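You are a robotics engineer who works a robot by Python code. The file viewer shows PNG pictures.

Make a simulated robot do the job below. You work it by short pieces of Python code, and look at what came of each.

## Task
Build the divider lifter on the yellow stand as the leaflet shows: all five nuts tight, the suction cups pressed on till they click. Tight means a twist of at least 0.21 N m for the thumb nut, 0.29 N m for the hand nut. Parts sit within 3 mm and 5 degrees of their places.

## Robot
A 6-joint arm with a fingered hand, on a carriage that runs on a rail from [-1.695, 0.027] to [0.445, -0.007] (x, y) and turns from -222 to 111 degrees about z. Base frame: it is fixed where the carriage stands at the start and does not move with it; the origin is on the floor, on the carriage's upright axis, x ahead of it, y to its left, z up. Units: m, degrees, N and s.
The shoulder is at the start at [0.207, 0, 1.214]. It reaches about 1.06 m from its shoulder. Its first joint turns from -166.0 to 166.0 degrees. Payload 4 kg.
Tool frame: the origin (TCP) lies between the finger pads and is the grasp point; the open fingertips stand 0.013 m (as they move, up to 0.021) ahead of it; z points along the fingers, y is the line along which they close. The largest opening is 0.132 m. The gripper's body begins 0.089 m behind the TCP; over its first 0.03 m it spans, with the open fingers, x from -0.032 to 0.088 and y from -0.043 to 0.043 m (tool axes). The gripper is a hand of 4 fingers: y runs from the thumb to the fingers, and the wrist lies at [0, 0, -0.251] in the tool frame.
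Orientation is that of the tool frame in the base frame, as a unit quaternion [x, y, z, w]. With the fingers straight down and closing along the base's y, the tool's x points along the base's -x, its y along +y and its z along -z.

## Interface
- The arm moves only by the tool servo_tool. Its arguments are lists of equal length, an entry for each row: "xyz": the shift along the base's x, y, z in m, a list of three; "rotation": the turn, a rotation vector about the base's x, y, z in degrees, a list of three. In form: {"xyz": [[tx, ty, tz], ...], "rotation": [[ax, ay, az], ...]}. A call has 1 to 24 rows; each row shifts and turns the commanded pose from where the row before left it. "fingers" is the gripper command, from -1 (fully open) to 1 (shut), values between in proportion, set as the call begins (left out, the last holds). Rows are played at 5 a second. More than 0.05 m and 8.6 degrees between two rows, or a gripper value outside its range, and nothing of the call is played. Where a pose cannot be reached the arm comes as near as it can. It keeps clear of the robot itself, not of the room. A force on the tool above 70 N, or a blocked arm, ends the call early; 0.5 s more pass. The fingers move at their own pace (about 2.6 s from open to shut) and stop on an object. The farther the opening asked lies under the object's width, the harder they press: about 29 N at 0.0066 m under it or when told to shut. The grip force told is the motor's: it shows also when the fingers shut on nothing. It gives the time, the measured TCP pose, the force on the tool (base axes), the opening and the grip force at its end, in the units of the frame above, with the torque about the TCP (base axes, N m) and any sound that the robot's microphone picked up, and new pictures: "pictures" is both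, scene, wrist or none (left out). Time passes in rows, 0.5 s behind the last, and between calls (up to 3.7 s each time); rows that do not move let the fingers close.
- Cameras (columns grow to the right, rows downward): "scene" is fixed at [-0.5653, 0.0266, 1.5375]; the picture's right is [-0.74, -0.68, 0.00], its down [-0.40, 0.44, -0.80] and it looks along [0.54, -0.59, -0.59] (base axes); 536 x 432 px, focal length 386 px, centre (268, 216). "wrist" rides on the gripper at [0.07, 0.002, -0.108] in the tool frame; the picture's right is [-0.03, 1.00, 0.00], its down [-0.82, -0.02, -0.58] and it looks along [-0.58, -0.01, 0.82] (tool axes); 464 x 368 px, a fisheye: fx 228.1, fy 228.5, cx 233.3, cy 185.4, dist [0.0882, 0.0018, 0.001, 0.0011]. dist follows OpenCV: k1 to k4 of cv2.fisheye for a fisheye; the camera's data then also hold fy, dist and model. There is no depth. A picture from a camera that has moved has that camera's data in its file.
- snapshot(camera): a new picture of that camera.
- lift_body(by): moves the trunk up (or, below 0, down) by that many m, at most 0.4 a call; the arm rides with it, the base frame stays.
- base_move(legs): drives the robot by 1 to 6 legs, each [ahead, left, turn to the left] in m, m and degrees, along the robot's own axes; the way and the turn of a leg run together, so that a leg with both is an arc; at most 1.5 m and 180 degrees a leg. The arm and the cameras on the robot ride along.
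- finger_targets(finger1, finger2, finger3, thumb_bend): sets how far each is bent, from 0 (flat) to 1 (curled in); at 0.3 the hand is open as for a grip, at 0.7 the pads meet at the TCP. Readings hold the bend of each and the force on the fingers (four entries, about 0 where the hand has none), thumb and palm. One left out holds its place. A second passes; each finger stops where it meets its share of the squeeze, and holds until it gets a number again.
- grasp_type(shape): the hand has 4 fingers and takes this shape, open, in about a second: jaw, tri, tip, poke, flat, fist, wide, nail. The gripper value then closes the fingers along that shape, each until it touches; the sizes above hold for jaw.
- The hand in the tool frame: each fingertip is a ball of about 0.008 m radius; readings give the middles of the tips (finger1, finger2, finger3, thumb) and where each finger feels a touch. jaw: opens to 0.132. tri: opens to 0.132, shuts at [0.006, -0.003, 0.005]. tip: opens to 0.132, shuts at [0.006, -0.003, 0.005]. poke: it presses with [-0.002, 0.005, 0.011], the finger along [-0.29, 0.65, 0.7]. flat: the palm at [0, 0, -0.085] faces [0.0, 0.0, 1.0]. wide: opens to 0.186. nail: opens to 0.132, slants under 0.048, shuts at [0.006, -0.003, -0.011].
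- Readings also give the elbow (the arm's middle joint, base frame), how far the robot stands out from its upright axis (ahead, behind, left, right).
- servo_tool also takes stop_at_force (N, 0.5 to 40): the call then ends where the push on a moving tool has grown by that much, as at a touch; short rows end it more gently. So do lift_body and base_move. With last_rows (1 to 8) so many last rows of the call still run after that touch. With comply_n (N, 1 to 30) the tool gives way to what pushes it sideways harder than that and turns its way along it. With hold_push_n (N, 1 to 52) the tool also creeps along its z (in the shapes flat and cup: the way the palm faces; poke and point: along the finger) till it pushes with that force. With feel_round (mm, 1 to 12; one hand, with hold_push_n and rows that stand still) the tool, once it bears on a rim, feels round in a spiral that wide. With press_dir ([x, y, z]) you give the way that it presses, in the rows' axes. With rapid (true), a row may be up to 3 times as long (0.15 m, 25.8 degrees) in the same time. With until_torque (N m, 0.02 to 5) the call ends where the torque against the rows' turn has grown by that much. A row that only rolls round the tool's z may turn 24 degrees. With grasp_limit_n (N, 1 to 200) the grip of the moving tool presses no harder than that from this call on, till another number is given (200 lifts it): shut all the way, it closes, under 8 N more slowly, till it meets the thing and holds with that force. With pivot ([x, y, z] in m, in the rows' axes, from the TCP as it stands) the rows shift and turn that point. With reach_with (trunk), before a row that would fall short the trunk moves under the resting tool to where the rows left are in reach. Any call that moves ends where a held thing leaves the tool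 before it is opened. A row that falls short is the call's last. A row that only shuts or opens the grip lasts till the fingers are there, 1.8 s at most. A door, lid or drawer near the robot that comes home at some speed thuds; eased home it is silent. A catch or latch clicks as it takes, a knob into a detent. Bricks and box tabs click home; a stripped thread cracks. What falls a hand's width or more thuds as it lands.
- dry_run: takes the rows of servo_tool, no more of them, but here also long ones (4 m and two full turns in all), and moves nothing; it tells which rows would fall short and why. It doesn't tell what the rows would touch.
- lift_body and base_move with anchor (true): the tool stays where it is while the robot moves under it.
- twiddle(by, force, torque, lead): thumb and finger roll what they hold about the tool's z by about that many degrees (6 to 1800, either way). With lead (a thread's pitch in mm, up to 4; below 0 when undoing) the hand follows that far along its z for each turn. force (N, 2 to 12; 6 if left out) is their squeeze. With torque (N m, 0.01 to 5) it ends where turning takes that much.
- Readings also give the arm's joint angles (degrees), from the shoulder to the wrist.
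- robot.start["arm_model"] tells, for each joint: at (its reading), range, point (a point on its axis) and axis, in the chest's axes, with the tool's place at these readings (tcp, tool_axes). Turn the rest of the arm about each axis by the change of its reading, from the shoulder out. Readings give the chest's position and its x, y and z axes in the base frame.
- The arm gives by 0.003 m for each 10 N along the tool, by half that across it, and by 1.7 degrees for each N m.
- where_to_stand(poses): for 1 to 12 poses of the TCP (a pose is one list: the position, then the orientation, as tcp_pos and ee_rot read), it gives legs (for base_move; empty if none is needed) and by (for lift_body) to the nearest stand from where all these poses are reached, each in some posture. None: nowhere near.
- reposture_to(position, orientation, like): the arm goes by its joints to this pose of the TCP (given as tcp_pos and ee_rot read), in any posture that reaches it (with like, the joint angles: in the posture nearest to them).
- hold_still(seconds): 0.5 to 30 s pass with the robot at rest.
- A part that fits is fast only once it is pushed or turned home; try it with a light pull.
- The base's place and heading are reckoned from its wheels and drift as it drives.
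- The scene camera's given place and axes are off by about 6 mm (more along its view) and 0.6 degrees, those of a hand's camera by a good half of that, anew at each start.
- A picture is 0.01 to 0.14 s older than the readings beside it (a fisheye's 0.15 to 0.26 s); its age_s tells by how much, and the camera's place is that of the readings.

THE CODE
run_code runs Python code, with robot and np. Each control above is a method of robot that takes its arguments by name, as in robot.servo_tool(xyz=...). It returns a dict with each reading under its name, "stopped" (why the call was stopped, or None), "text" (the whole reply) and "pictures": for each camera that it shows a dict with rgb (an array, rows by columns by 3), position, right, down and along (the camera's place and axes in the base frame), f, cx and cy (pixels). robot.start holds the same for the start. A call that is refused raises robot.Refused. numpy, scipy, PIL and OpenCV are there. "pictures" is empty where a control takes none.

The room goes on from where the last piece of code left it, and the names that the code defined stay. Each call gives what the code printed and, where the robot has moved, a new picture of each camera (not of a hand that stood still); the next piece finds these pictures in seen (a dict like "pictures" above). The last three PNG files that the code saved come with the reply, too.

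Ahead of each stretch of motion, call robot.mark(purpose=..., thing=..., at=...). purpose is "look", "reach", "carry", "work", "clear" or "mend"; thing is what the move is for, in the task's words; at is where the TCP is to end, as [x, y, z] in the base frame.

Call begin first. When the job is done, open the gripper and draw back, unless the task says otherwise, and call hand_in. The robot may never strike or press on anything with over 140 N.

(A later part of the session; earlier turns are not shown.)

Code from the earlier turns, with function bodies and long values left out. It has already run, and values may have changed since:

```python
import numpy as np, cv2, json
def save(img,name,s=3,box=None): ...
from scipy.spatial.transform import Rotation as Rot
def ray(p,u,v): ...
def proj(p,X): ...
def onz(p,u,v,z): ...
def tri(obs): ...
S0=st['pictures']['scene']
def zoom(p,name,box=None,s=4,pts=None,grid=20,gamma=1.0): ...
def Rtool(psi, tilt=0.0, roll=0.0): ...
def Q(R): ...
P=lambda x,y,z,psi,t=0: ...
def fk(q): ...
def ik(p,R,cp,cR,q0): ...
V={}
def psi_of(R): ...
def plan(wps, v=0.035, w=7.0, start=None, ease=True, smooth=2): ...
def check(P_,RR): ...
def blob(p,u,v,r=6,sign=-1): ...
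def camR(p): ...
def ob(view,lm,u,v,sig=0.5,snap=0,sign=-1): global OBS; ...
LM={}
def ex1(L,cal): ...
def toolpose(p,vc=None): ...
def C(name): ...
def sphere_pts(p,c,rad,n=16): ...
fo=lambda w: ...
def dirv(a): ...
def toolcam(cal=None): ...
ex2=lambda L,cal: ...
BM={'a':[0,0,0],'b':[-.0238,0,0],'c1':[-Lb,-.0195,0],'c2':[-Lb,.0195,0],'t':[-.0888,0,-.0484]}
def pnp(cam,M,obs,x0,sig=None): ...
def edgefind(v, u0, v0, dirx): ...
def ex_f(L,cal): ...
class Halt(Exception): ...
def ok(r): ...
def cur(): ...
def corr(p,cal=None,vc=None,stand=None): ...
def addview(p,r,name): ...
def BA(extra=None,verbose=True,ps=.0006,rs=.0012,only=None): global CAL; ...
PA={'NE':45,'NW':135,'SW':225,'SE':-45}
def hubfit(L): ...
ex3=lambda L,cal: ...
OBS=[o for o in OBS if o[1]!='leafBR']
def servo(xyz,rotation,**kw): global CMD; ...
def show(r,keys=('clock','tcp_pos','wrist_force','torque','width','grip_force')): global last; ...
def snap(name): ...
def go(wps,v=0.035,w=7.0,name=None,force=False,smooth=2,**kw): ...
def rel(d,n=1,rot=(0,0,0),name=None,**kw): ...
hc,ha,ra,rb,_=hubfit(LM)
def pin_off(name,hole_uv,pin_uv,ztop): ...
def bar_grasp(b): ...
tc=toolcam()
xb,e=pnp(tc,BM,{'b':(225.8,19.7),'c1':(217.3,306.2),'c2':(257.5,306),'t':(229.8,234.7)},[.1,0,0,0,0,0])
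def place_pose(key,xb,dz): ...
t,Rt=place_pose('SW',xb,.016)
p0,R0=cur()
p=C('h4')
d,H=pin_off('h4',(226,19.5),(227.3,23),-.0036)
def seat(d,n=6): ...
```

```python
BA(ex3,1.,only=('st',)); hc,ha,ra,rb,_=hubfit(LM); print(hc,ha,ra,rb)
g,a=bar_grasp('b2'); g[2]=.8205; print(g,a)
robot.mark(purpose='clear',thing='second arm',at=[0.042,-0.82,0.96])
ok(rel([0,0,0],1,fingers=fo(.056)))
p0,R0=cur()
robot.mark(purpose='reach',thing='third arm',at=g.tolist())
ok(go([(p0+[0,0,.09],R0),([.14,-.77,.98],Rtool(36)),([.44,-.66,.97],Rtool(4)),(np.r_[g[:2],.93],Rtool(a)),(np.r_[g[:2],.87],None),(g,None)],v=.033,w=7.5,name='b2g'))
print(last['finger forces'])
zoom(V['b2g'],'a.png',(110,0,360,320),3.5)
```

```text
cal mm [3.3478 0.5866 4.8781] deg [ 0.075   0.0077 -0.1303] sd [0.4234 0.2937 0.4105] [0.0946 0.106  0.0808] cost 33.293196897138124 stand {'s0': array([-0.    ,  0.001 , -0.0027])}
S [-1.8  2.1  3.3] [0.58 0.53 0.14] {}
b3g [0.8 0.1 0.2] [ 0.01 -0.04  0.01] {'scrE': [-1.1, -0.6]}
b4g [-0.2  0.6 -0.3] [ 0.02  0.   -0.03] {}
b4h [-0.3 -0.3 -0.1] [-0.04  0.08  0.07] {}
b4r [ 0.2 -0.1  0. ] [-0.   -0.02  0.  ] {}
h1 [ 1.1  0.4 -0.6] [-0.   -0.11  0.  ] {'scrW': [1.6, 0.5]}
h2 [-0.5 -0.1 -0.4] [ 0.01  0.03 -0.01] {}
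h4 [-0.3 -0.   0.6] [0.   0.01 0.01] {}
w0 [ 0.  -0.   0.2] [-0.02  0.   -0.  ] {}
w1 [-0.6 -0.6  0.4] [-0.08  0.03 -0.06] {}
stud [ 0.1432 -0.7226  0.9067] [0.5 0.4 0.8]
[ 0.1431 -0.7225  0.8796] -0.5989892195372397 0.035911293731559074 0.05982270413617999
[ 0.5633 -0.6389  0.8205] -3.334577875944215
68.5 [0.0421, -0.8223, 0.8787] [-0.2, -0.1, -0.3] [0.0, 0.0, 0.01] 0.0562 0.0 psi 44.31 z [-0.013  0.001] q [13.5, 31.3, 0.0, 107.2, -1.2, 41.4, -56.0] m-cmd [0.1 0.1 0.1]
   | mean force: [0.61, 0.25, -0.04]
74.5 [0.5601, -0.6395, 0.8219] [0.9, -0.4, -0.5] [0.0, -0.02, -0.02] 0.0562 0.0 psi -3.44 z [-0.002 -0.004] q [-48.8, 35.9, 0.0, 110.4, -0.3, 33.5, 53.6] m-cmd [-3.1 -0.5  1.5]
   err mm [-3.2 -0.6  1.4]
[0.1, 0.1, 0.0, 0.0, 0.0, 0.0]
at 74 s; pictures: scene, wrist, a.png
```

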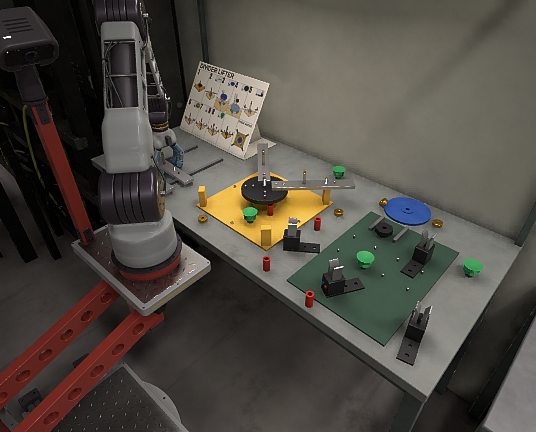

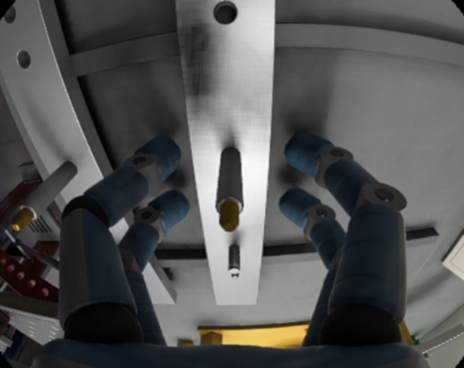

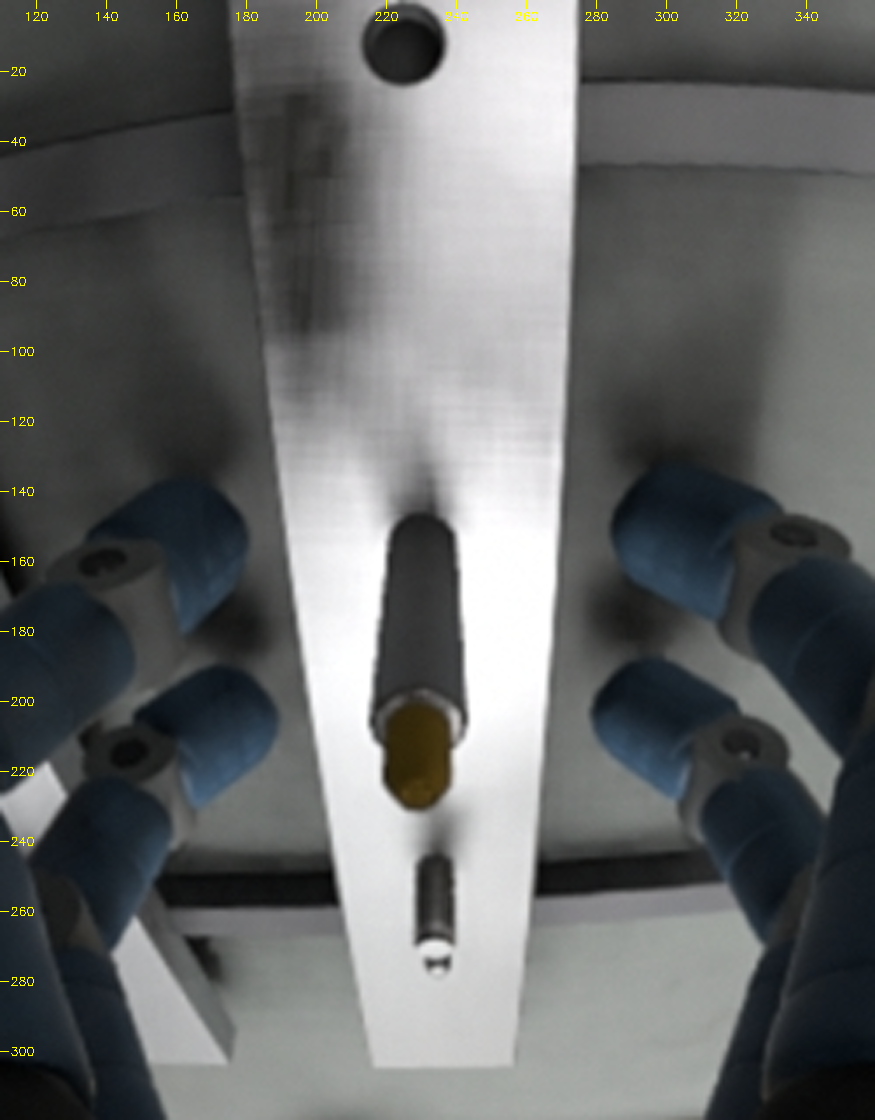

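```python
ob('b2g','b2b',225,12,.4); ob('b2g','b1b',*blob(V['b2g'],23.5,59,12),.5)
p0,R0=cur()
ok(rel(R0[:,0]*.0028-R0[:,1]*.0006+[0,0,-.002],1,fingers=fo(.044)))
ok(rel([0,0,0],1,fingers=1)); print(last['finger forces'],last['fingertips'])
robot.mark(purpose='carry',thing='third arm',at=[0.244,-0.623,0.878])
ok(rel([0,0,.02],2,name='b2l')); print(last['finger forces'])
zoom(V['b2l'],'a.png',(150,0,320,320),4,grid=10)
```

```text
75.2 [0.5634, -0.64, 0.8181] [-0.3, 0.6, 0.1] [0.02, -0.03, -0.04] 0.0419 0.0 psi -3.44 z [-0.    -0.004] q [-49.1, 36.4, 0.0, 109.9, -0.3, 33.5, 53.9] m-cmd [-2.6 -1.5 -0.3]
   | touch: [[0.0175, 0.0186, 0.0036], [-0.0179, 0.0195, 0.004], [-0.018, -0.02, 0.0053], [0.0174, -0.0212, 0.0055]]
76.1 [0.5646, -0.6392, 0.8185] [-0.6, 1.2, 0.3] [0.01, -0.01, 0.01] 0.0376 28.8 psi -3.44 z [-0.002 -0.004] q [-49.1, 36.4, 0.0, 110.0, -0.4, 33.4, 53.9] m-cmd [-1.4 -0.7  0.1]
   | mean force: [0.32, 0.17, 0.15]
   | touch: [[0.0179, 0.0198, 0.004], [-0.0179, 0.02, 0.0039], [-0.0177, -0.0196, 0.0037], [0.0181, -0.0194, 0.0036]]
[24.8, 25.2, 24.7, 0.1, 25.5, 0.1] [[0.018, 0.0236, 0.0033], [-0.0174, 0.0244, 0.0037], [-0.0177, -0.0258, 0.0049], [0.0186, -0.025, 0.0046]]
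76.9 [0.5646, -0.6398, 0.8376] [-0.6, 0.3, -4.3] [0.01, -0.04, 0.02] 0.0376 28.7 psi -3.55 z [ 0.002 -0.006] q [-49.0, 34.4, 0.0, 109.8, -0.2, 35.5, 53.7] m-cmd [-1.4 -1.3 -0.8]
   | touch: [[0.0185, 0.0194, 0.0035], [-0.0176, 0.0194, 0.004], [-0.0179, -0.02, 0.0041], [0.0178, -0.0205, 0.004]]
[24.6, 25.2, 24.7, 0.0, 25.3, 0.0]
at 77 s; pictures: scene, wrist, a.png
```

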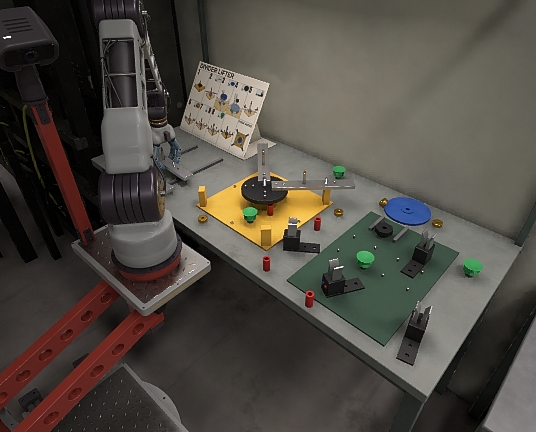

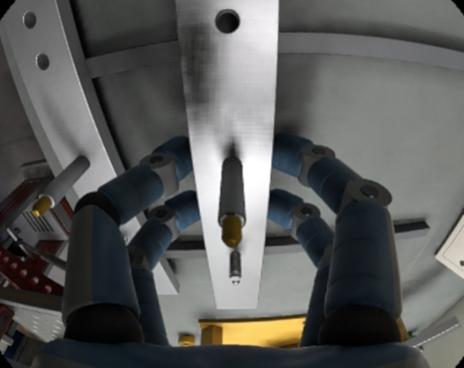

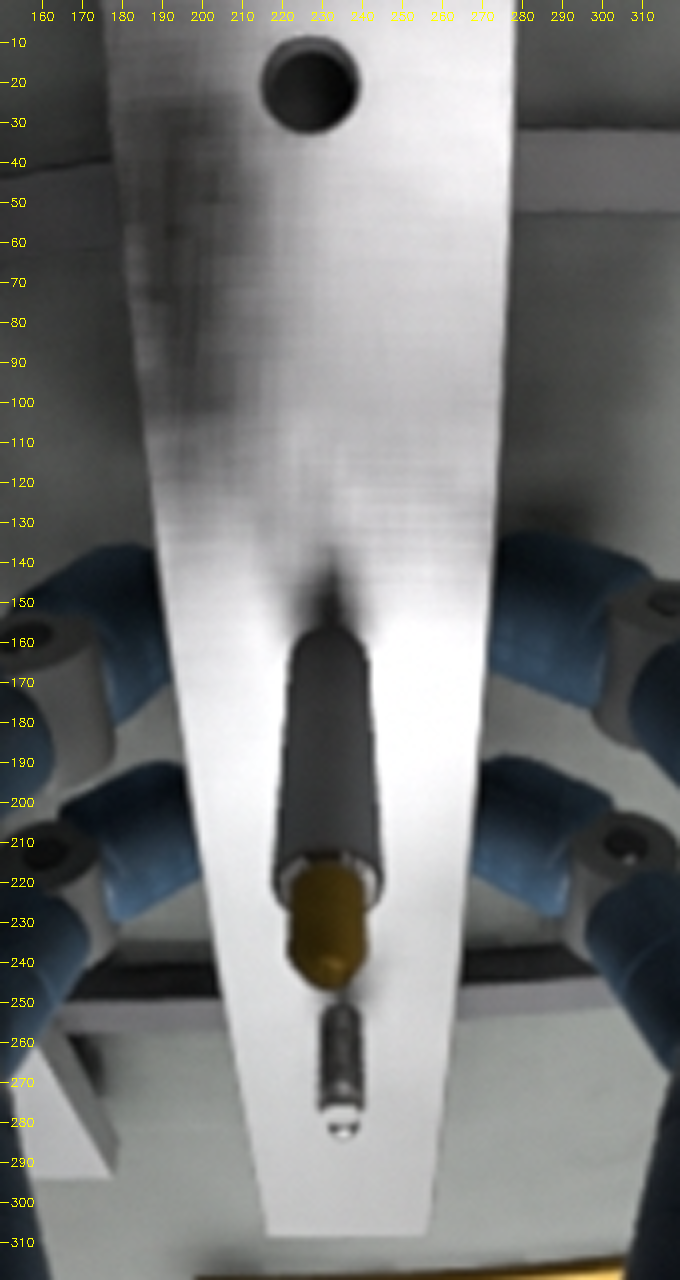

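```python
tc=toolcam()
xb,e=pnp(tc,BM,{'b':(226.7,20.4),'c1':(216,308),'c2':(256.3,308),'t':(231.3,241.8)},[.1,0,0,0,0,0]);print(xb[:3],np.degrees(xb[3:]),e)
t,Rt=place_pose('NE',xb,.016); print(t,psi_of(Rt))
p0,R0=cur()
ok(go([(p0+[-.005,0,.065],R0),([.50,-.635,.945],Rtool(-25)),([.30,-.625,.945],Rtool(-110)),(t+[0,0,.04],Rt),(t,None)],v=.03,w=6.5,name='h6'))
p=C('h6')
zoom(V['h6'],'a.png',(170,0,290,70),10,pts=proj(p,np.array([LM['pNEb']])),grid=10)
```

```text
[ 0.1053 -0.0005 -0.0066] [ 0.4068  0.6253 -0.0795] [ 0.0819 -0.0128  0.1994  0.363  -0.1643 -0.3448 -0.0881  0.0017]
[ 0.2437 -0.6235  0.8915] -135.6807150986135
83.0 [0.2461, -0.6234, 0.8909] [0.1, -0.2, -2.7] [-0.02, 0.04, -0.01] 0.0376 29.3 psi -135.59 z [0.003 0.014] q [-13.5, 11.0, 0.0, 140.1, 0.7, 29.6, 149.5] m-cmd [ 1.  -1.2 -1.4]
   | touch: [[0.0179, 0.0204, 0.0046], [-0.0177, 0.0203, 0.0039], [-0.018, -0.0196, 0.0037], [0.0185, -0.0199, 0.0043]]
   err mm [ 2.4  0.1 -0.6]
at 83 s; pictures: scene, wrist, a.png
```

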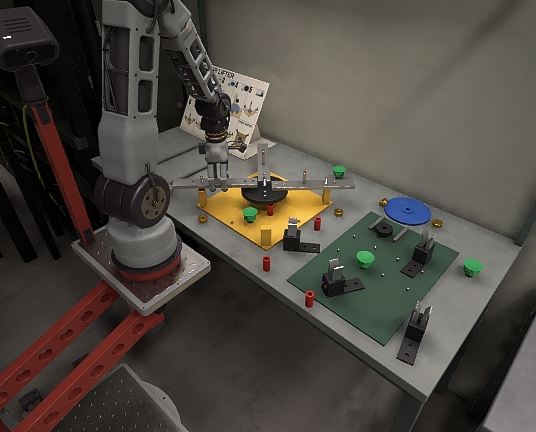

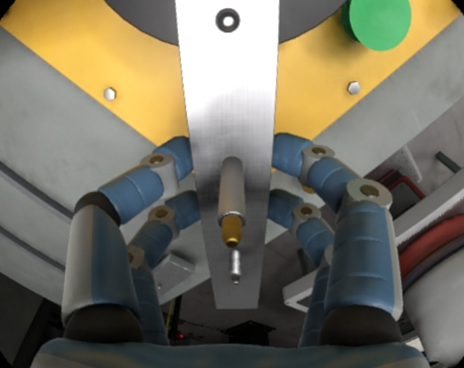

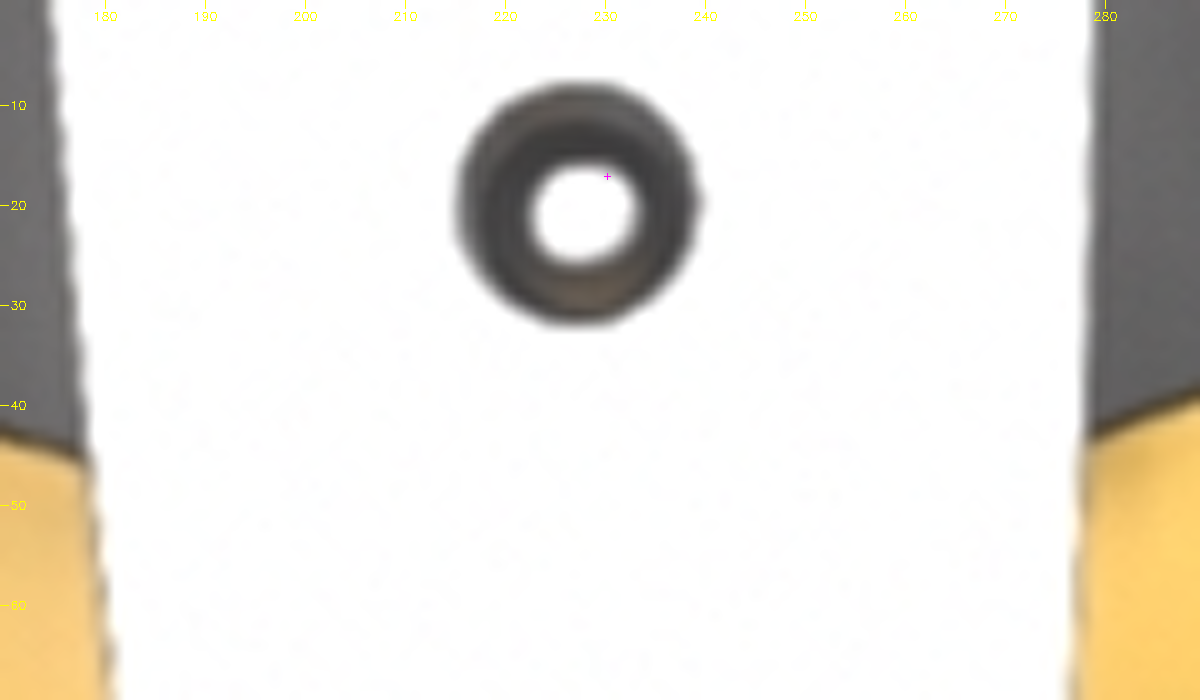

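```python
ob('h6','pNEb',*blob(V['h6'],228,20.6,7,1),.25); ob('h6','scrE',109.5,93.5,.6); ob('h6','scrN',353.5,87.5,.6); ob('S','scrN',231.2,222,.6)
d,H=pin_off('h6',(227.3,19.8),(228,20.6),-.0064); print(d,H)
r=seat(d); snap('h7')
zoom(V['h7'],'a.png',(150,0,440,200),4,grid=10)
```

```text
[-0.0006 -0.0005 -0.0166] [ 0.1883 -0.6799  0.8962]
85.2 [0.2442, -0.6235, 0.8773] [-0.1, 0.1, -2.0] [-0.04, 0.02, 0.05] 0.0374 29.3 psi -135.59 z [0.004 0.012] q [-13.2, 13.0, 0.0, 140.8, 0.8, 26.9, 149.0] m-cmd [0. 0. 0.]
   | touch: [[0.0178, 0.0196, 0.0039], [-0.018, 0.0202, 0.0034], [-0.0179, -0.02, 0.0043], [0.0173, -0.0207, 0.0045]]
   | stopped in row 7: the force on the tool changed by as much as was asked; the commanded pose now lies on the row's line, as far along as the tool got
at 85 s; pictures: scene, wrist, a.png
```

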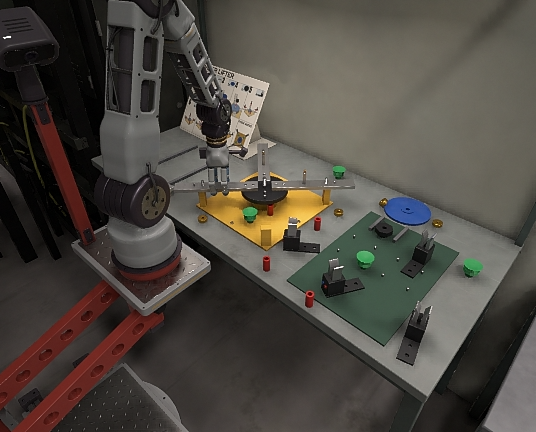

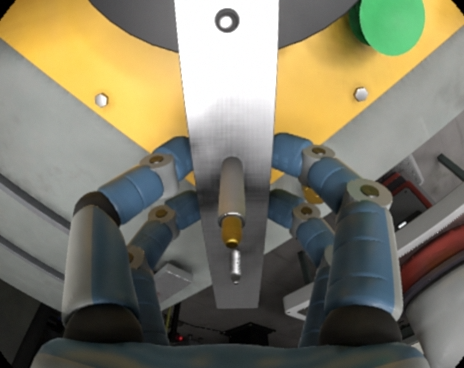

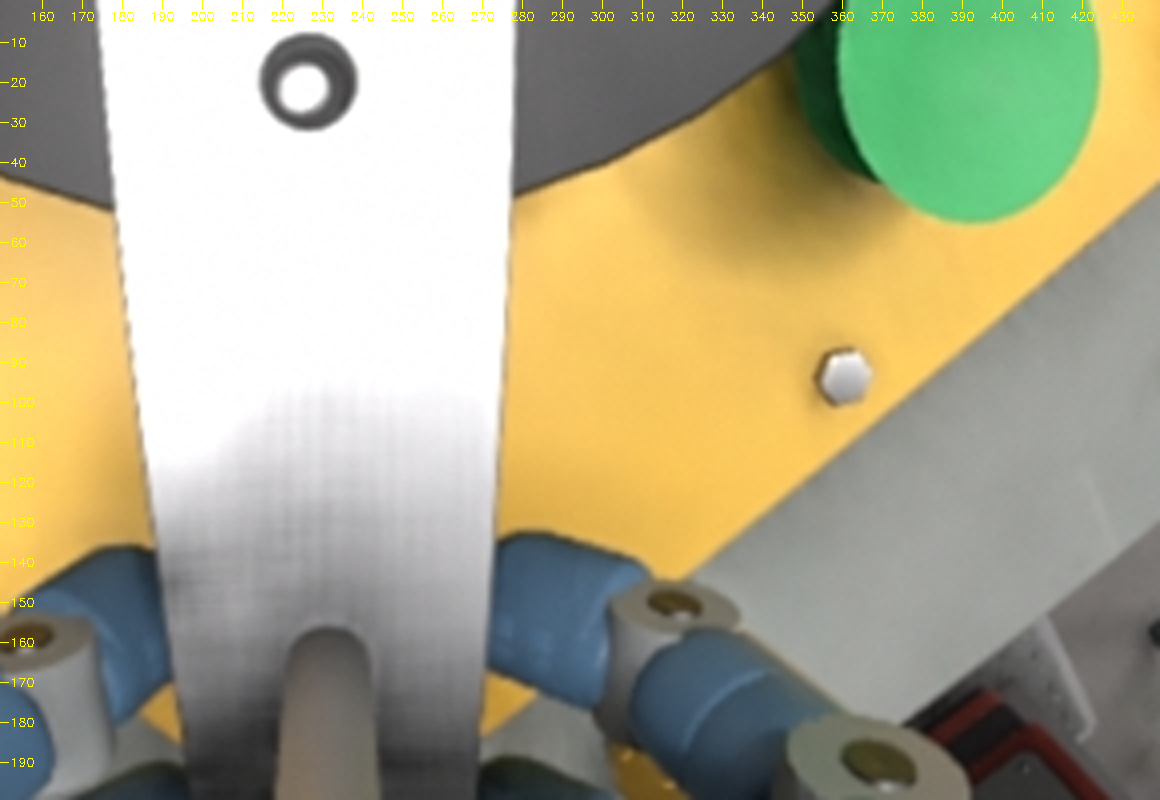

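```python
BA(ex3,1.,only=('s',)); hc,ha,ra,rb,_=hubfit(LM); print(hc,ha,ra,rb)
ZT=0.801; ZP=0.806
p=C('S')
zoom(S0,'a.png',(235,192,325,280),12,grid=5)
def pol(X): d=(X-hc)[:2]; return np.round(X,4),round(np.linalg.norm(d),4),round(np.degrees(np.arctan2(d[1],d[0])),1)
print('sl1 base',pol(onz(p,269.5,213.5,ZP)))
b2=onz(p,316.5,228.5,ZT); print('sl2 base',b2,[ (h,proj(p,b2+[0,0,h])) for h in(.03,.035,.04)])
for h in (.03,.035,.04,.045): print(h,'cup1',pol(onz(p,249.6,210.5,ZP+h)),pol(onz(C('h6'),380,14,ZP+h)),pol(onz(C('h7'),391.5,16,ZP+h)))
print(pol(onz(p,249.7,220.3,ZP)))
for z in (.868,): 
    e=onz(p,264,200.3,z); print(pol(e),[(h,proj(p,e-[0,0,h])) for h in(.01,.012,.014)])
zoom(V['h4'],'b.png',(0,30,140,270),4.5,grid=10)
```

```text
cal mm [3.607  0.7344 4.8956] deg [ 0.0945 -0.0144 -0.0888] sd [0.3916 0.2651 0.4017] [0.0856 0.1008 0.0758] cost 37.98783731872629 stand {'s0': array([-0.0002,  0.0005, -0.0022])}
S [-0.4  2.7  2.5] [0.56 0.53 0.1 ] {}
b2g [0.7 0.5 0.4] [ 0.02 -0.02 -0.01] {}
b3g [0.7 0.  0.1] [ 0.   -0.03  0.01] {'scrE': [-1.0, -0.6]}
b4g [-0.4  0.6 -0.4] [ 0.01  0.01 -0.03] {}
b4h [-0.5 -0.4 -0.2] [-0.05  0.08  0.08] {}
b4r [ 0.  -0.1 -0.1] [-0.01 -0.01  0.  ] {}
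h1 [ 1.5  0.3 -0.6] [-0.01 -0.11 -0.01] {'scrW': [1.5, 0.6]}
h2 [-0.  -0.2 -0.4] [ 0.01  0.02 -0.01] {}
h4 [-0.2  0.1  0.6] [0.   0.   0.01] {}
h6 [-1.  -0.1  0.2] [0.   0.02 0.  ] {}
w0 [ 0.  -0.   0.2] [-0.02  0.    0.  ] {}
w1 [-0.4 -0.7  0.3] [-0.08  0.03 -0.04] {}
scrE [ 0.2888 -0.7241  0.8095] [0.5 0.4 0.7]
scrN [ 0.1456 -0.5778  0.8103] [0.8 1.1 1.9]
scrS [ 0.1416 -0.8663  0.8095] [0.6 0.6 0.7]
scrW [-0.0003 -0.7215  0.8095] [0.9 0.7 0.7]
stud [ 0.1436 -0.7224  0.9066] [0.4 0.3 0.8]
[ 0.1436 -0.7223  0.8795] -0.6789328162731438 0.03591611096738498 0.05984907882081163
sl1 base (array([ 0.093 , -0.6932,  0.806 ]), np.float64(0.0584), np.float64(150.1))
sl2 base [-0.0587 -0.7386  0.801 ] [(0.03, array([317.2654, 220.7047])), (0.035, array([317.3953, 219.3815])), (0.04, array([317.5259, 218.0514]))]
0.03 cup1 (array([ 0.1214, -0.6336,  0.836 ]), np.float64(0.0915), np.float64(104.0)) (array([ 0.1059, -0.6196,  0.836 ]), np.float64(0.1094), np.float64(110.1)) (array([ 0.1072, -0.6198,  0.836 ]), np.float64(0.1088), np.float64(109.5))
0.035 cup1 (array([ 0.1166, -0.6288,  0.841 ]), np.float64(0.0973), np.float64(106.1)) (array([ 0.1086, -0.6214,  0.841 ]), np.float64(0.1069), np.float64(109.1)) (array([ 0.1101, -0.6217,  0.841 ]), np.float64(0.1061), np.float64(108.4))
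0.04 cup1 (array([ 0.1117, -0.6241,  0.846 ]), np.float64(0.1033), np.float64(108.0)) (array([ 0.1113, -0.6231,  0.846 ]), np.float64(0.1044), np.float64(108.0)) (array([ 0.113 , -0.6236,  0.846 ]), np.float64(0.1034), np.float64(107.2))
0.045 cup1 (array([ 0.1068, -0.6194,  0.851 ]), np.float64(0.1093), np.float64(109.7)) (array([ 0.114 , -0.6248,  0.851 ]), np.float64(0.1019), np.float64(106.9)) (array([ 0.1159, -0.6255,  0.851 ]), np.float64(0.1007), np.float64(106.0))
(array([ 0.1145, -0.6257,  0.806 ]), np.float64(0.1009), np.float64(106.8))
(array([ 0.0948, -0.6701,  0.868 ]), np.float64(0.0715), np.float64(133.1)) [(0.01, array([264.0198, 202.9854])), (0.012, array([264.0238, 203.5192])), (0.014, array([264.0277, 204.0519]))]
at 85 s; pictures: a.png, b.png
```

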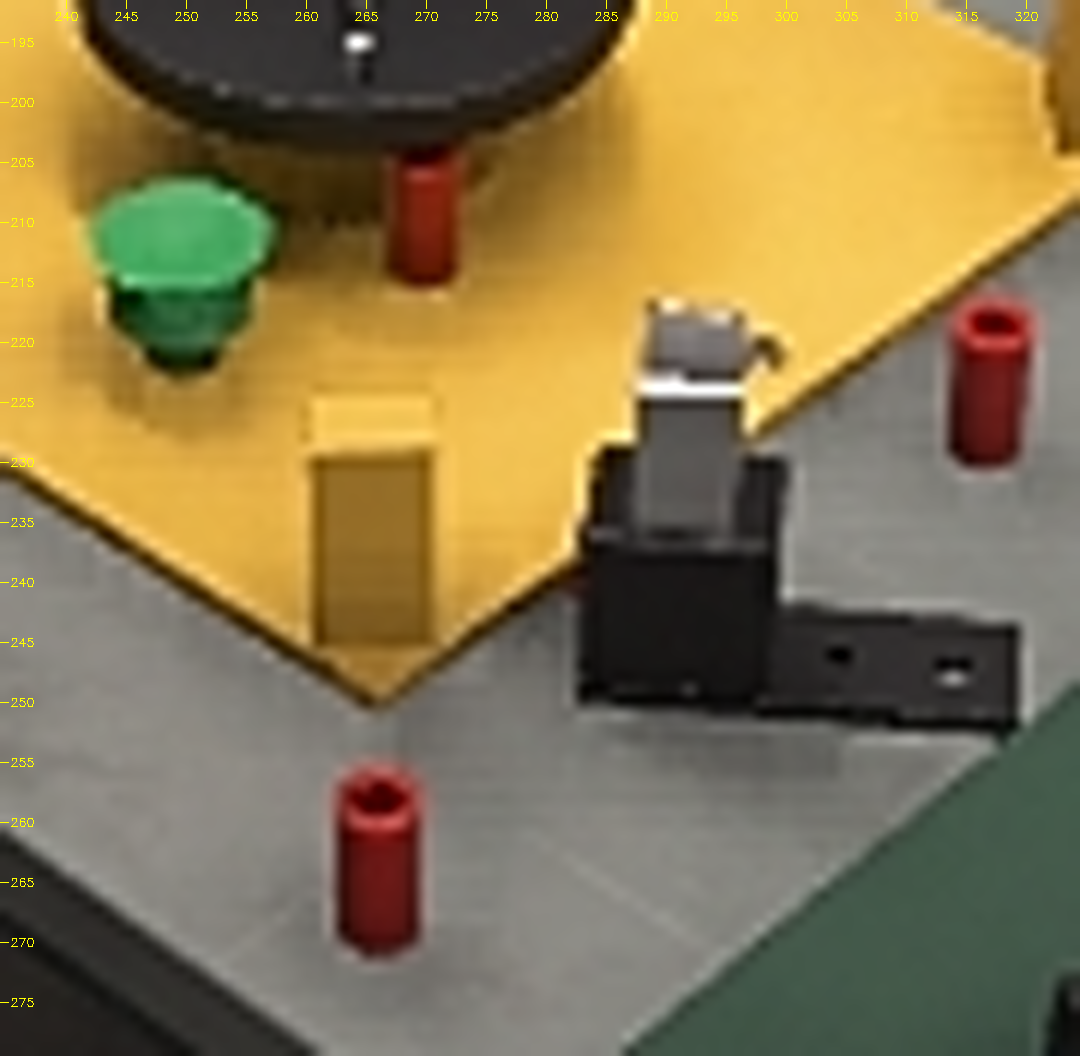

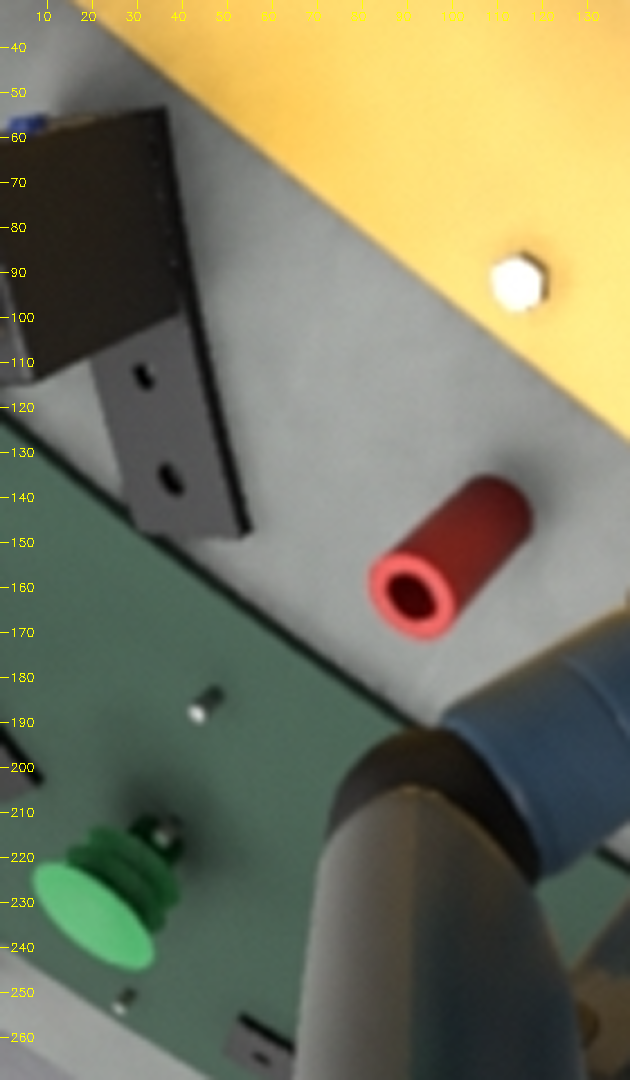

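```python
robot.mark(purpose='clear',thing='third arm',at=[0.244,-0.623,0.96])
ok(rel([0,0,0],1,fingers=fo(.06)))
p0,R0=cur()
cup1=np.array([0.1122,-0.6235,0.846])
robot.mark(purpose='reach',thing='suction cup beside the hub',at=[0.112,-0.6235,0.835])
ok(go([(p0+[0,0,.085],R0),([.17,-.63,.965],Rtool(-100)),(cup1+[0,0,.10],Rtool(-72.5)),(cup1+[0,0,.04],None)],v=.03,w=7,name='c1h'))
zoom(V['c1h'],'a.png',s=2.5,pts=proj(C('c1h'),cup1))
```

```text
86.5 [0.2442, -0.6234, 0.8773] [0.1, 0.4, -0.4] [-0.01, 0.0, 0.02] 0.0597 0.2 psi -135.59 z [0.003 0.014] q [-13.1, 13.0, 0.0, 140.8, 0.9, 27.0, 148.9] m-cmd [0.  0.1 0. ]
   | mean force: [-0.1, -0.19, 0.18]
90.2 [0.1124, -0.6228, 0.8847] [-0.5, 0.0, 0.8] [0.0, -0.02, -0.01] 0.0596 0.1 psi -72.59 z [0.005 0.006] q [9.6, 10.9, 0.0, 141.8, 0.3, 27.6, 63.8] m-cmd [ 0.2  0.8 -1.3]
   err mm [ 0.2  0.7 -1.3]
at 90 s; pictures: scene, wrist, a.png
```

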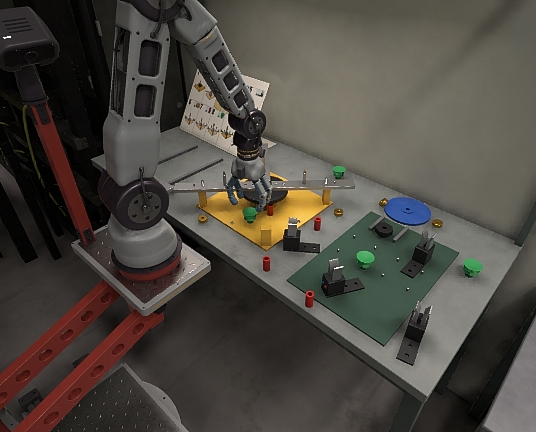

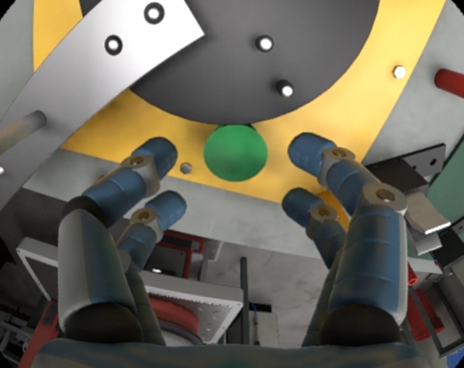

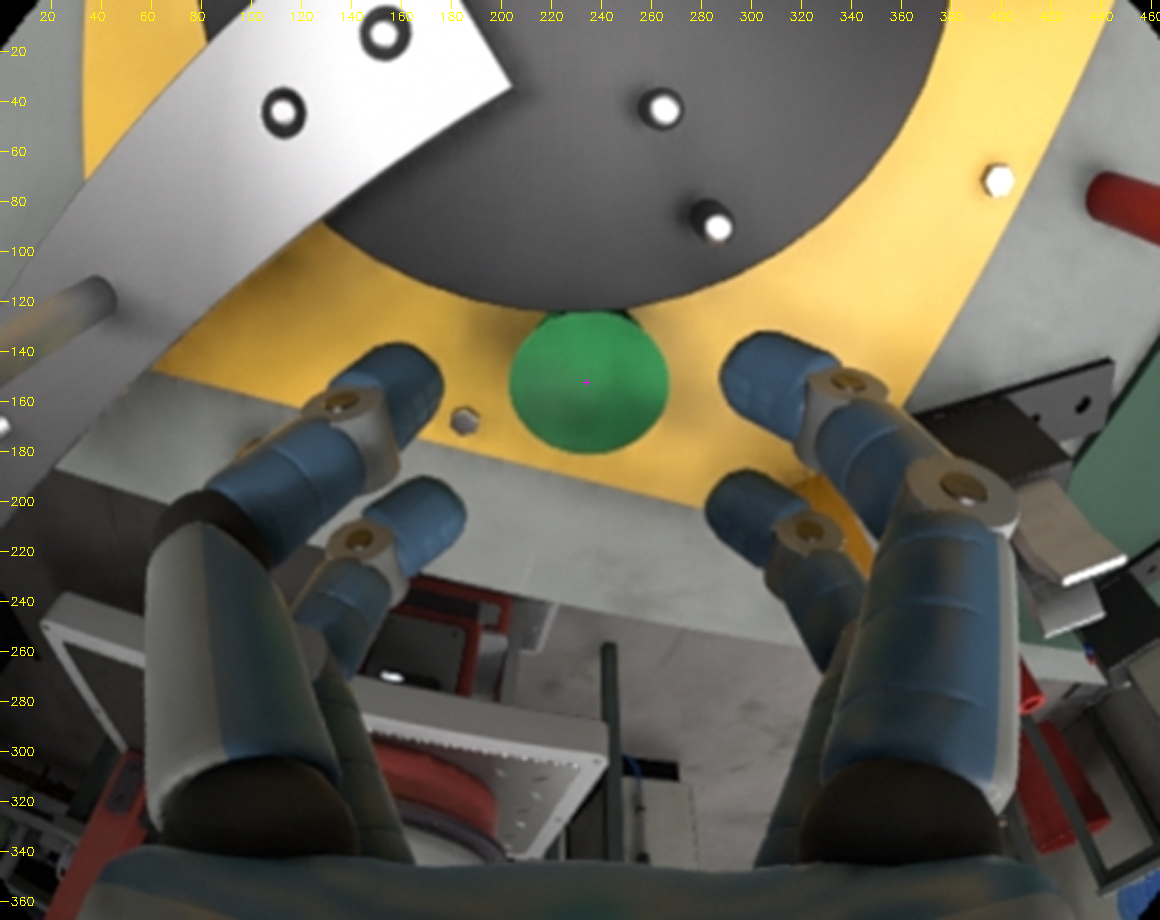

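```python
ob('c1h','pNWa',*blob(V['c1h'],264.7,43,8,1),.25); ob('c1h','pNWb',*blob(V['c1h'],286.3,90,8,1),.25); ob('c1h','pNEa',*blob(V['c1h'],153,12.7,8,1),.4); ob('c1h','pNEb',*blob(V['c1h'],112.3,44,8,1),.4)
ob('c1h','scrN',185,167.7,.6); ob('c1h','scrW',398.7,71.5,.6); OBS=[o for o in OBS if not(o[0]=='h1' and o[1]=='scrW')]
ob('c1h','cup1',234.8,152,.5); ob('S','cup1',249.6,211,.5); ob('h6','cup1',380,14,2)
ob('S','cup3',365,257,.5); ob('h4','cup3',20.2,233,.7)
BA(ex3,1.,only=('s','cup')); hc,ha,ra,rb,_=hubfit(LM); print(hc,ha,ra,rb)
def circ(c,r,n=24):
    t=np.linspace(0,2*np.pi,n,endpoint=False); return np.array(c)+r*np.c_[np.cos(t),np.sin(t),0*t]
c3=LM['cup3']; p=C('h4')
pts=np.vstack([proj(p,circ(c3-[0,0,h],r,16)) for h,r in [(0,.0222),(.04,.009)]]+[proj(p,c3-[0,0,h])[None] for h in(.01,.02,.03)])
zoom(V['h4'],'a.png',(0,200,55,255),18,pts,grid=5,gamma=.55)
p=C('b4h'); c=LM['cup1']; pts=np.vstack([proj(p,circ(c-[0,0,h],r,12)) for h,r in [(0,.0222),(.04,.009)]]+[proj(p,c-[0,0,h])[None] for h in(.01,.02,.03)])
zoom(V['b4h'],'b.png',(150,312,185,347),24,pts,grid=5,gamma=.55)
zoom(np.rot90(V['leaf']['rgb'],2).copy(),'c.png',(190,252,222,284),24,grid=0,gamma=.6)
```

```text
cal mm [3.5553 0.9273 4.873 ] deg [ 0.1681  0.0079 -0.0859] sd [0.3576 0.2375 0.3991] [0.0756 0.0932 0.0709] cost 39.35514938142756 stand {'s0': array([ 0.0001,  0.001 , -0.0023])}
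S [-0.2  2.9  2. ] [0.55 0.51 0.07] {}
b2g [0.7 0.6 0.5] [ 0.02 -0.02 -0.01] {}
b3g [0.7 0.  0.1] [ 0.   -0.03  0.02] {'scrE': [-1.0, -0.6]}
b4g [-0.4  0.6 -0.4] [ 0.01  0.01 -0.03] {}
b4h [-0.5 -0.5 -0.2] [-0.05  0.08  0.07] {}
b4r [ 0.  -0.2 -0.1] [-0.01 -0.01  0.  ] {}
c1h [-0.3 -0.1  0.2] [-0.   -0.01  0.04] {}
h1 [ 1.7  0.3 -0.8] [-0.01 -0.1  -0.05] {}
h2 [ 0.  -0.2 -0.5] [ 0.01  0.02 -0.01] {}
h4 [-0.1  0.3  0.9] [0.01 0.01 0.01] {}
h6 [-0.8 -0.1 -0.1] [-0.    0.01  0.  ] {}
w0 [ 0.  -0.   0.1] [-0.01  0.    0.  ] {}
w1 [-0.4 -0.6  0.2] [-0.06  0.02 -0.04] {}
cup1 [ 0.1113 -0.6234  0.8446] [0.6 0.8 1.5]
cup3 [-0.2511 -0.6871  0.8404] [1.8 1.2 1.3]
scrE [ 0.2888 -0.7241  0.8094] [0.5 0.3 0.7]
scrN [ 0.146  -0.5781  0.8101] [0.6 1.  1.5]
scrS [ 0.1417 -0.8663  0.8094] [0.5 0.6 0.7]
scrW [-0.0008 -0.721   0.8094] [0.7 0.6 0.7]
stud [ 0.1438 -0.7223  0.9065] [0.3 0.3 0.7]
[ 0.1437 -0.7223  0.8795] -0.7373309504383921 0.035928238376566536 0.059850588564862396
at 90 s; pictures: a.png, b.png, c.png
```

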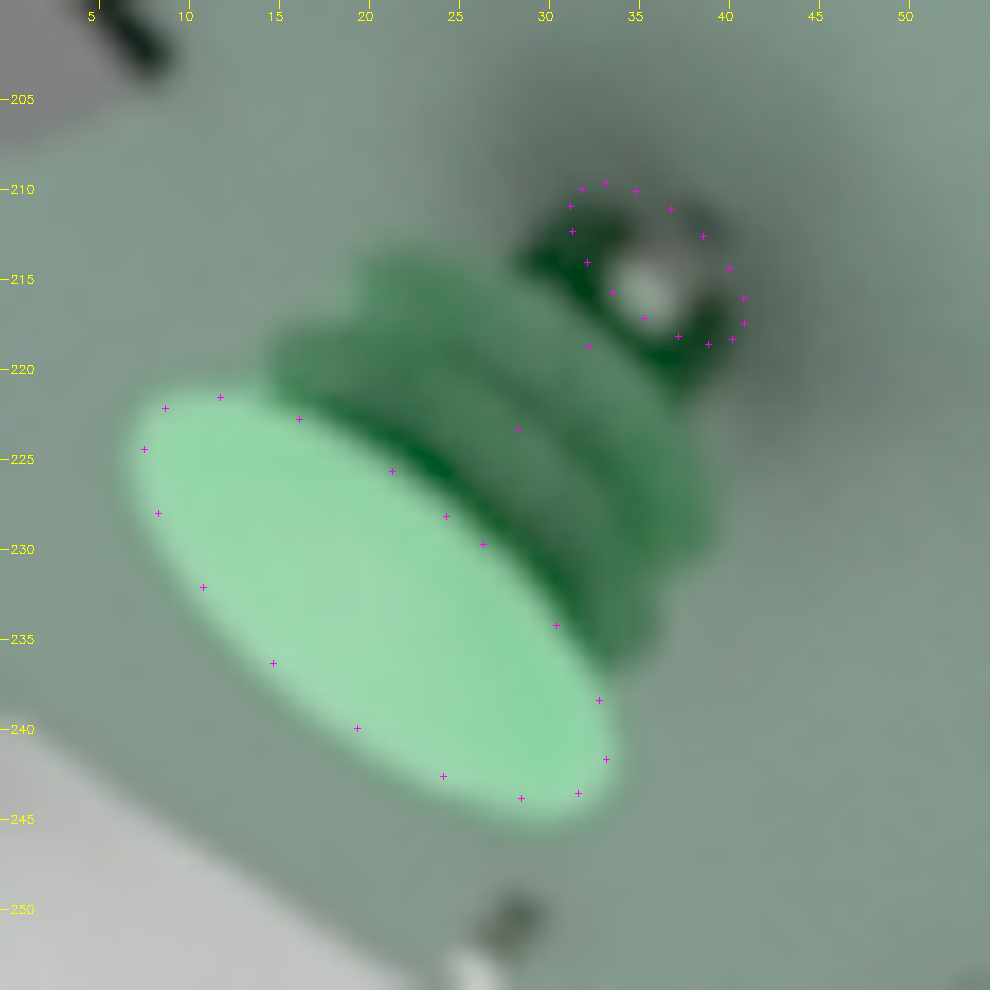

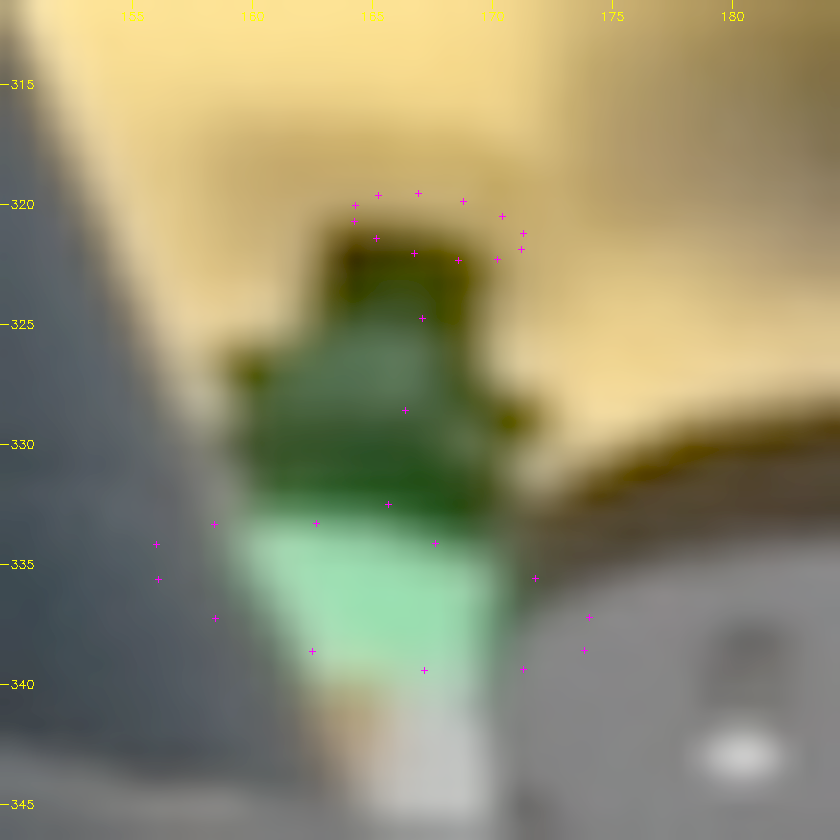

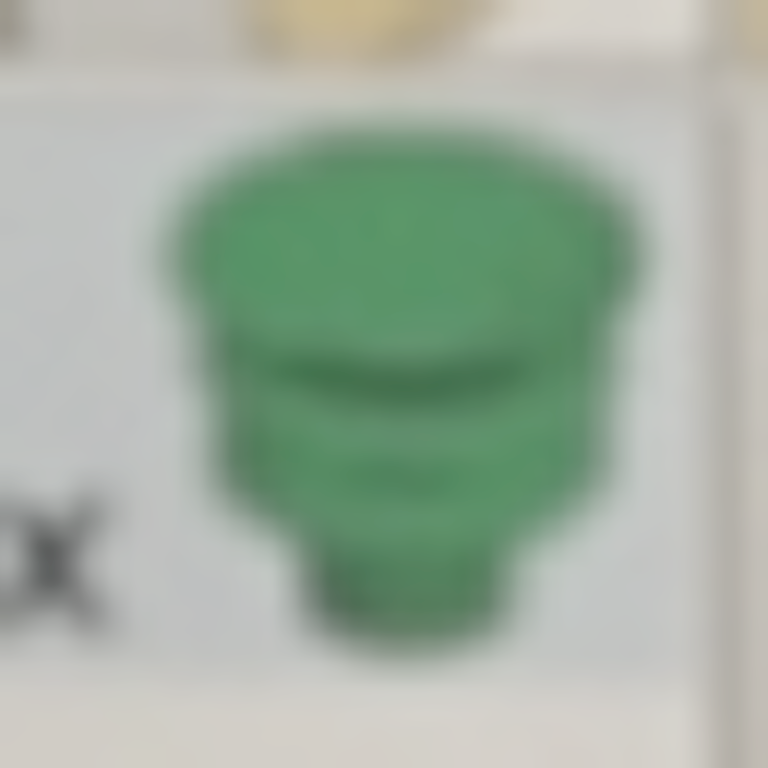

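```python
g=LM['cup1']-[0,0,.012]
ok(go([(g,Rtool(-72.5))],v=.015,name='c1g'))
ok(rel([0,0,0],1,fingers=1,grasp_limit_n=10)); print(last['finger forces'],last['fingertips'])
snap('c1c')
zoom(V['c1g'],'a.png',(140,100,330,260),5)
zoom(V['c1c'],'b.png',(140,100,330,260),5)
```

```text
91.7 [0.111, -0.6226, 0.8339] [0.1, 0.9, -1.2] [0.01, -0.01, -0.01] 0.0596 0.0 psi -72.59 z [ 0.003 -0.01 ] q [10.1, 18.8, 0.0, 144.0, 0.7, 16.8, 62.8] m-cmd [-0.1  1.6  0. ]
   err mm [-0.3  0.8  1.3]
93.6 [0.1113, -0.623, 0.8342] [0.6, 0.5, 0.0] [0.03, -0.03, -0.01] 0.0203 6.7 psi -72.59 z [ 0.003 -0.01 ] q [10.0, 18.8, 0.0, 143.9, 0.7, 16.9, 62.9] m-cmd [0.2 1.2 0.3]
   | mean force: [0.08, 0.12, 0.06]
   | touch: [[0.0133, 0.0125, 0.0041], [-0.0148, 0.0127, 0.0048], [-0.0151, -0.0154, 0.0037], [0.0126, -0.0155, 0.0039]]
[1.3, 2.2, 1.7, 0.0, 1.8, 0.0] [[0.0174, 0.0163, 0.0048], [-0.0182, 0.0179, 0.0058], [-0.0185, -0.0206, 0.0051], [0.0172, -0.0195, 0.0049]]
at 94 s; pictures: scene, wrist, a.png, b.png
```

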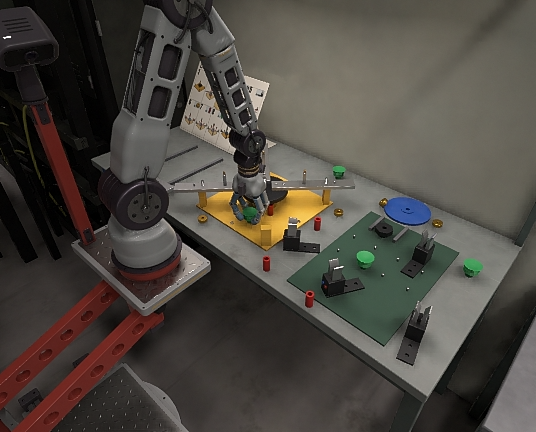

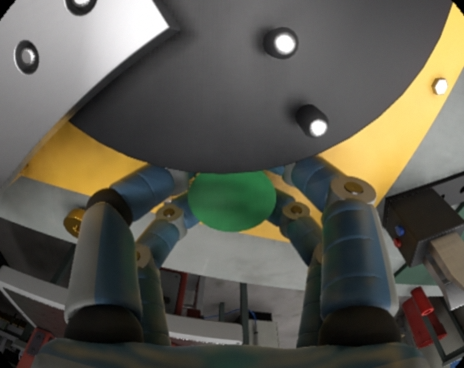

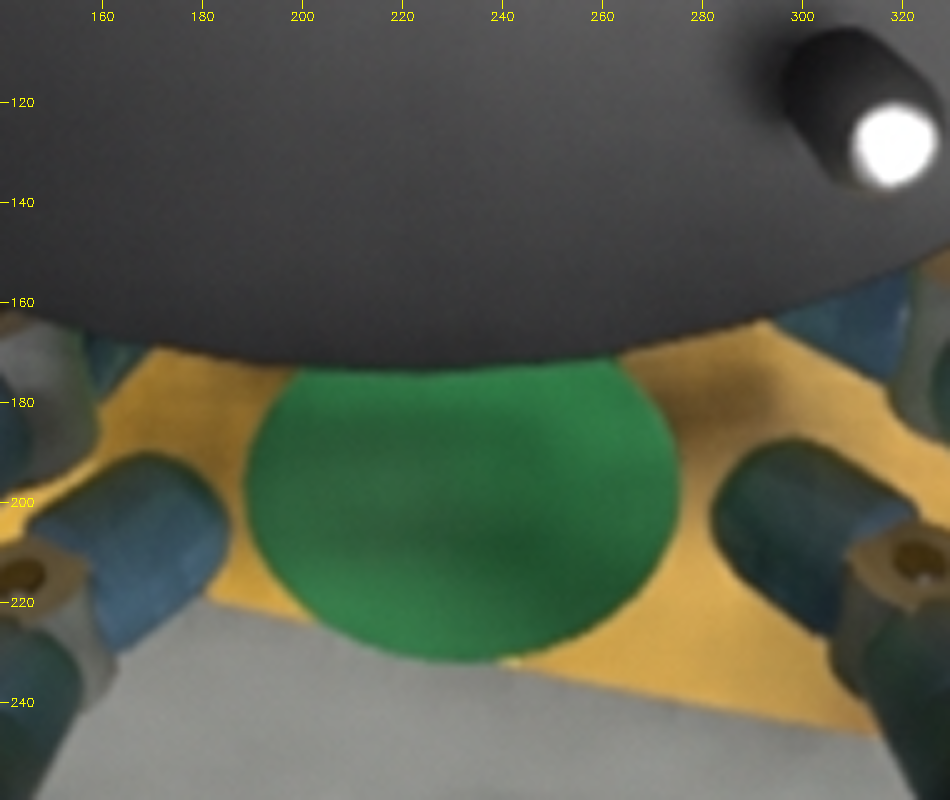

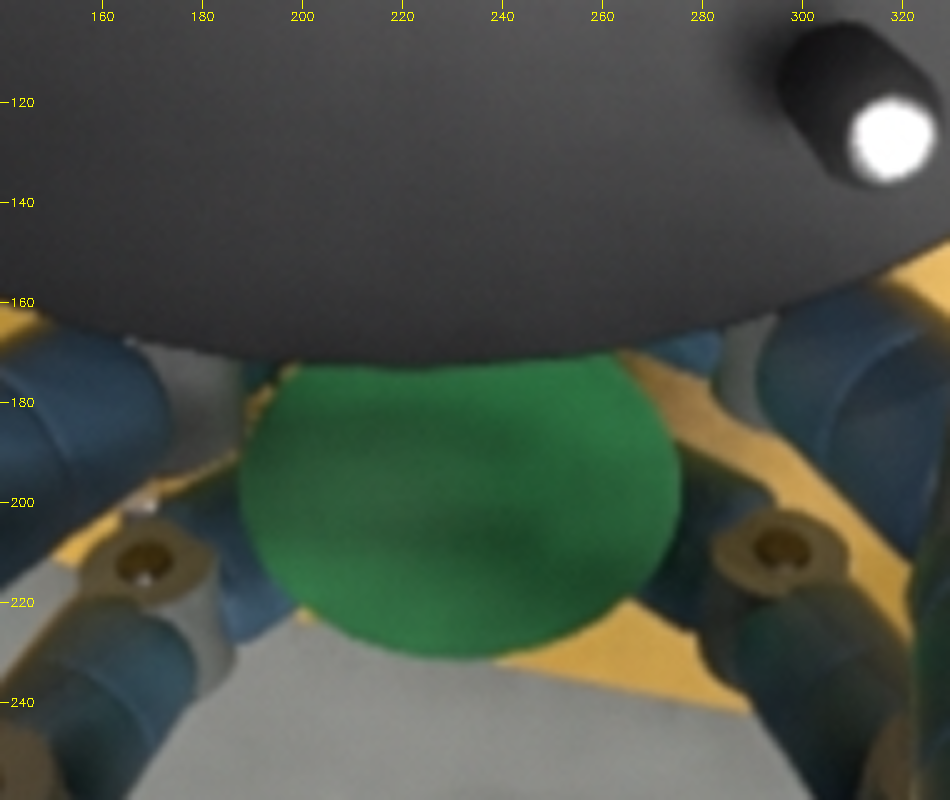

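```python
robot.mark(purpose='carry',thing='suction cup beside the hub',at=[0.36,-0.785,0.828])
p0,R0=cur()
ok(rel([-.0007,.002,.015],2)); print(last['finger forces'])
ok(go([(p0+[-.001,.003,.11],R0),([.16,-.68,.975],None),([.33,-.77,.96],None),([.36,-.785,.90],None),([.36,-.785,.838],None)],v=.03,name='c1p'))
print(last['finger forces'])
zoom(V['c1p'],'a.png',s=2.5)
```

```text
94.4 [0.1097, -0.6211, 0.847] [-0.3, -0.9, 0.1] [0.02, -0.01, 0.04] 0.0182 7.1 psi -72.59 z [ 0.003 -0.01 ] q [10.4, 16.5, 0.0, 143.9, 0.7, 19.2, 62.6] m-cmd [-0.7  1.1 -1.9]
   | touch: [[0.0144, 0.0111, 0.0041], [-0.0151, 0.013, 0.0043], [-0.0149, -0.0144, 0.0037], [0.0145, -0.0127, 0.0041]]
[4.8, 7.6, 6.5, 0.0, 5.4, 0.1]
98.6 [0.3636, -0.7867, 0.8373] [1.3, -0.2, -0.4] [0.02, 0.01, -0.01] 0.0191 7.4 psi -72.59 z [ 0.004 -0.008] q [-21.7, 34.4, 0.0, 109.9, -0.1, 35.3, 95.3] m-cmd [ 2.9 -0.6 -2.6]
   | touch: [[0.0141, 0.0115, 0.0036], [-0.0149, 0.0125, 0.0046], [-0.0141, -0.0152, 0.0048], [0.0146, -0.0122, 0.0043]]
   err mm [ 3.6 -1.7 -0.7]
[5.2, 8.6, 7.7, 0.1, 6.8, 0.0]
at 99 s; pictures: scene, wrist, a.png
```

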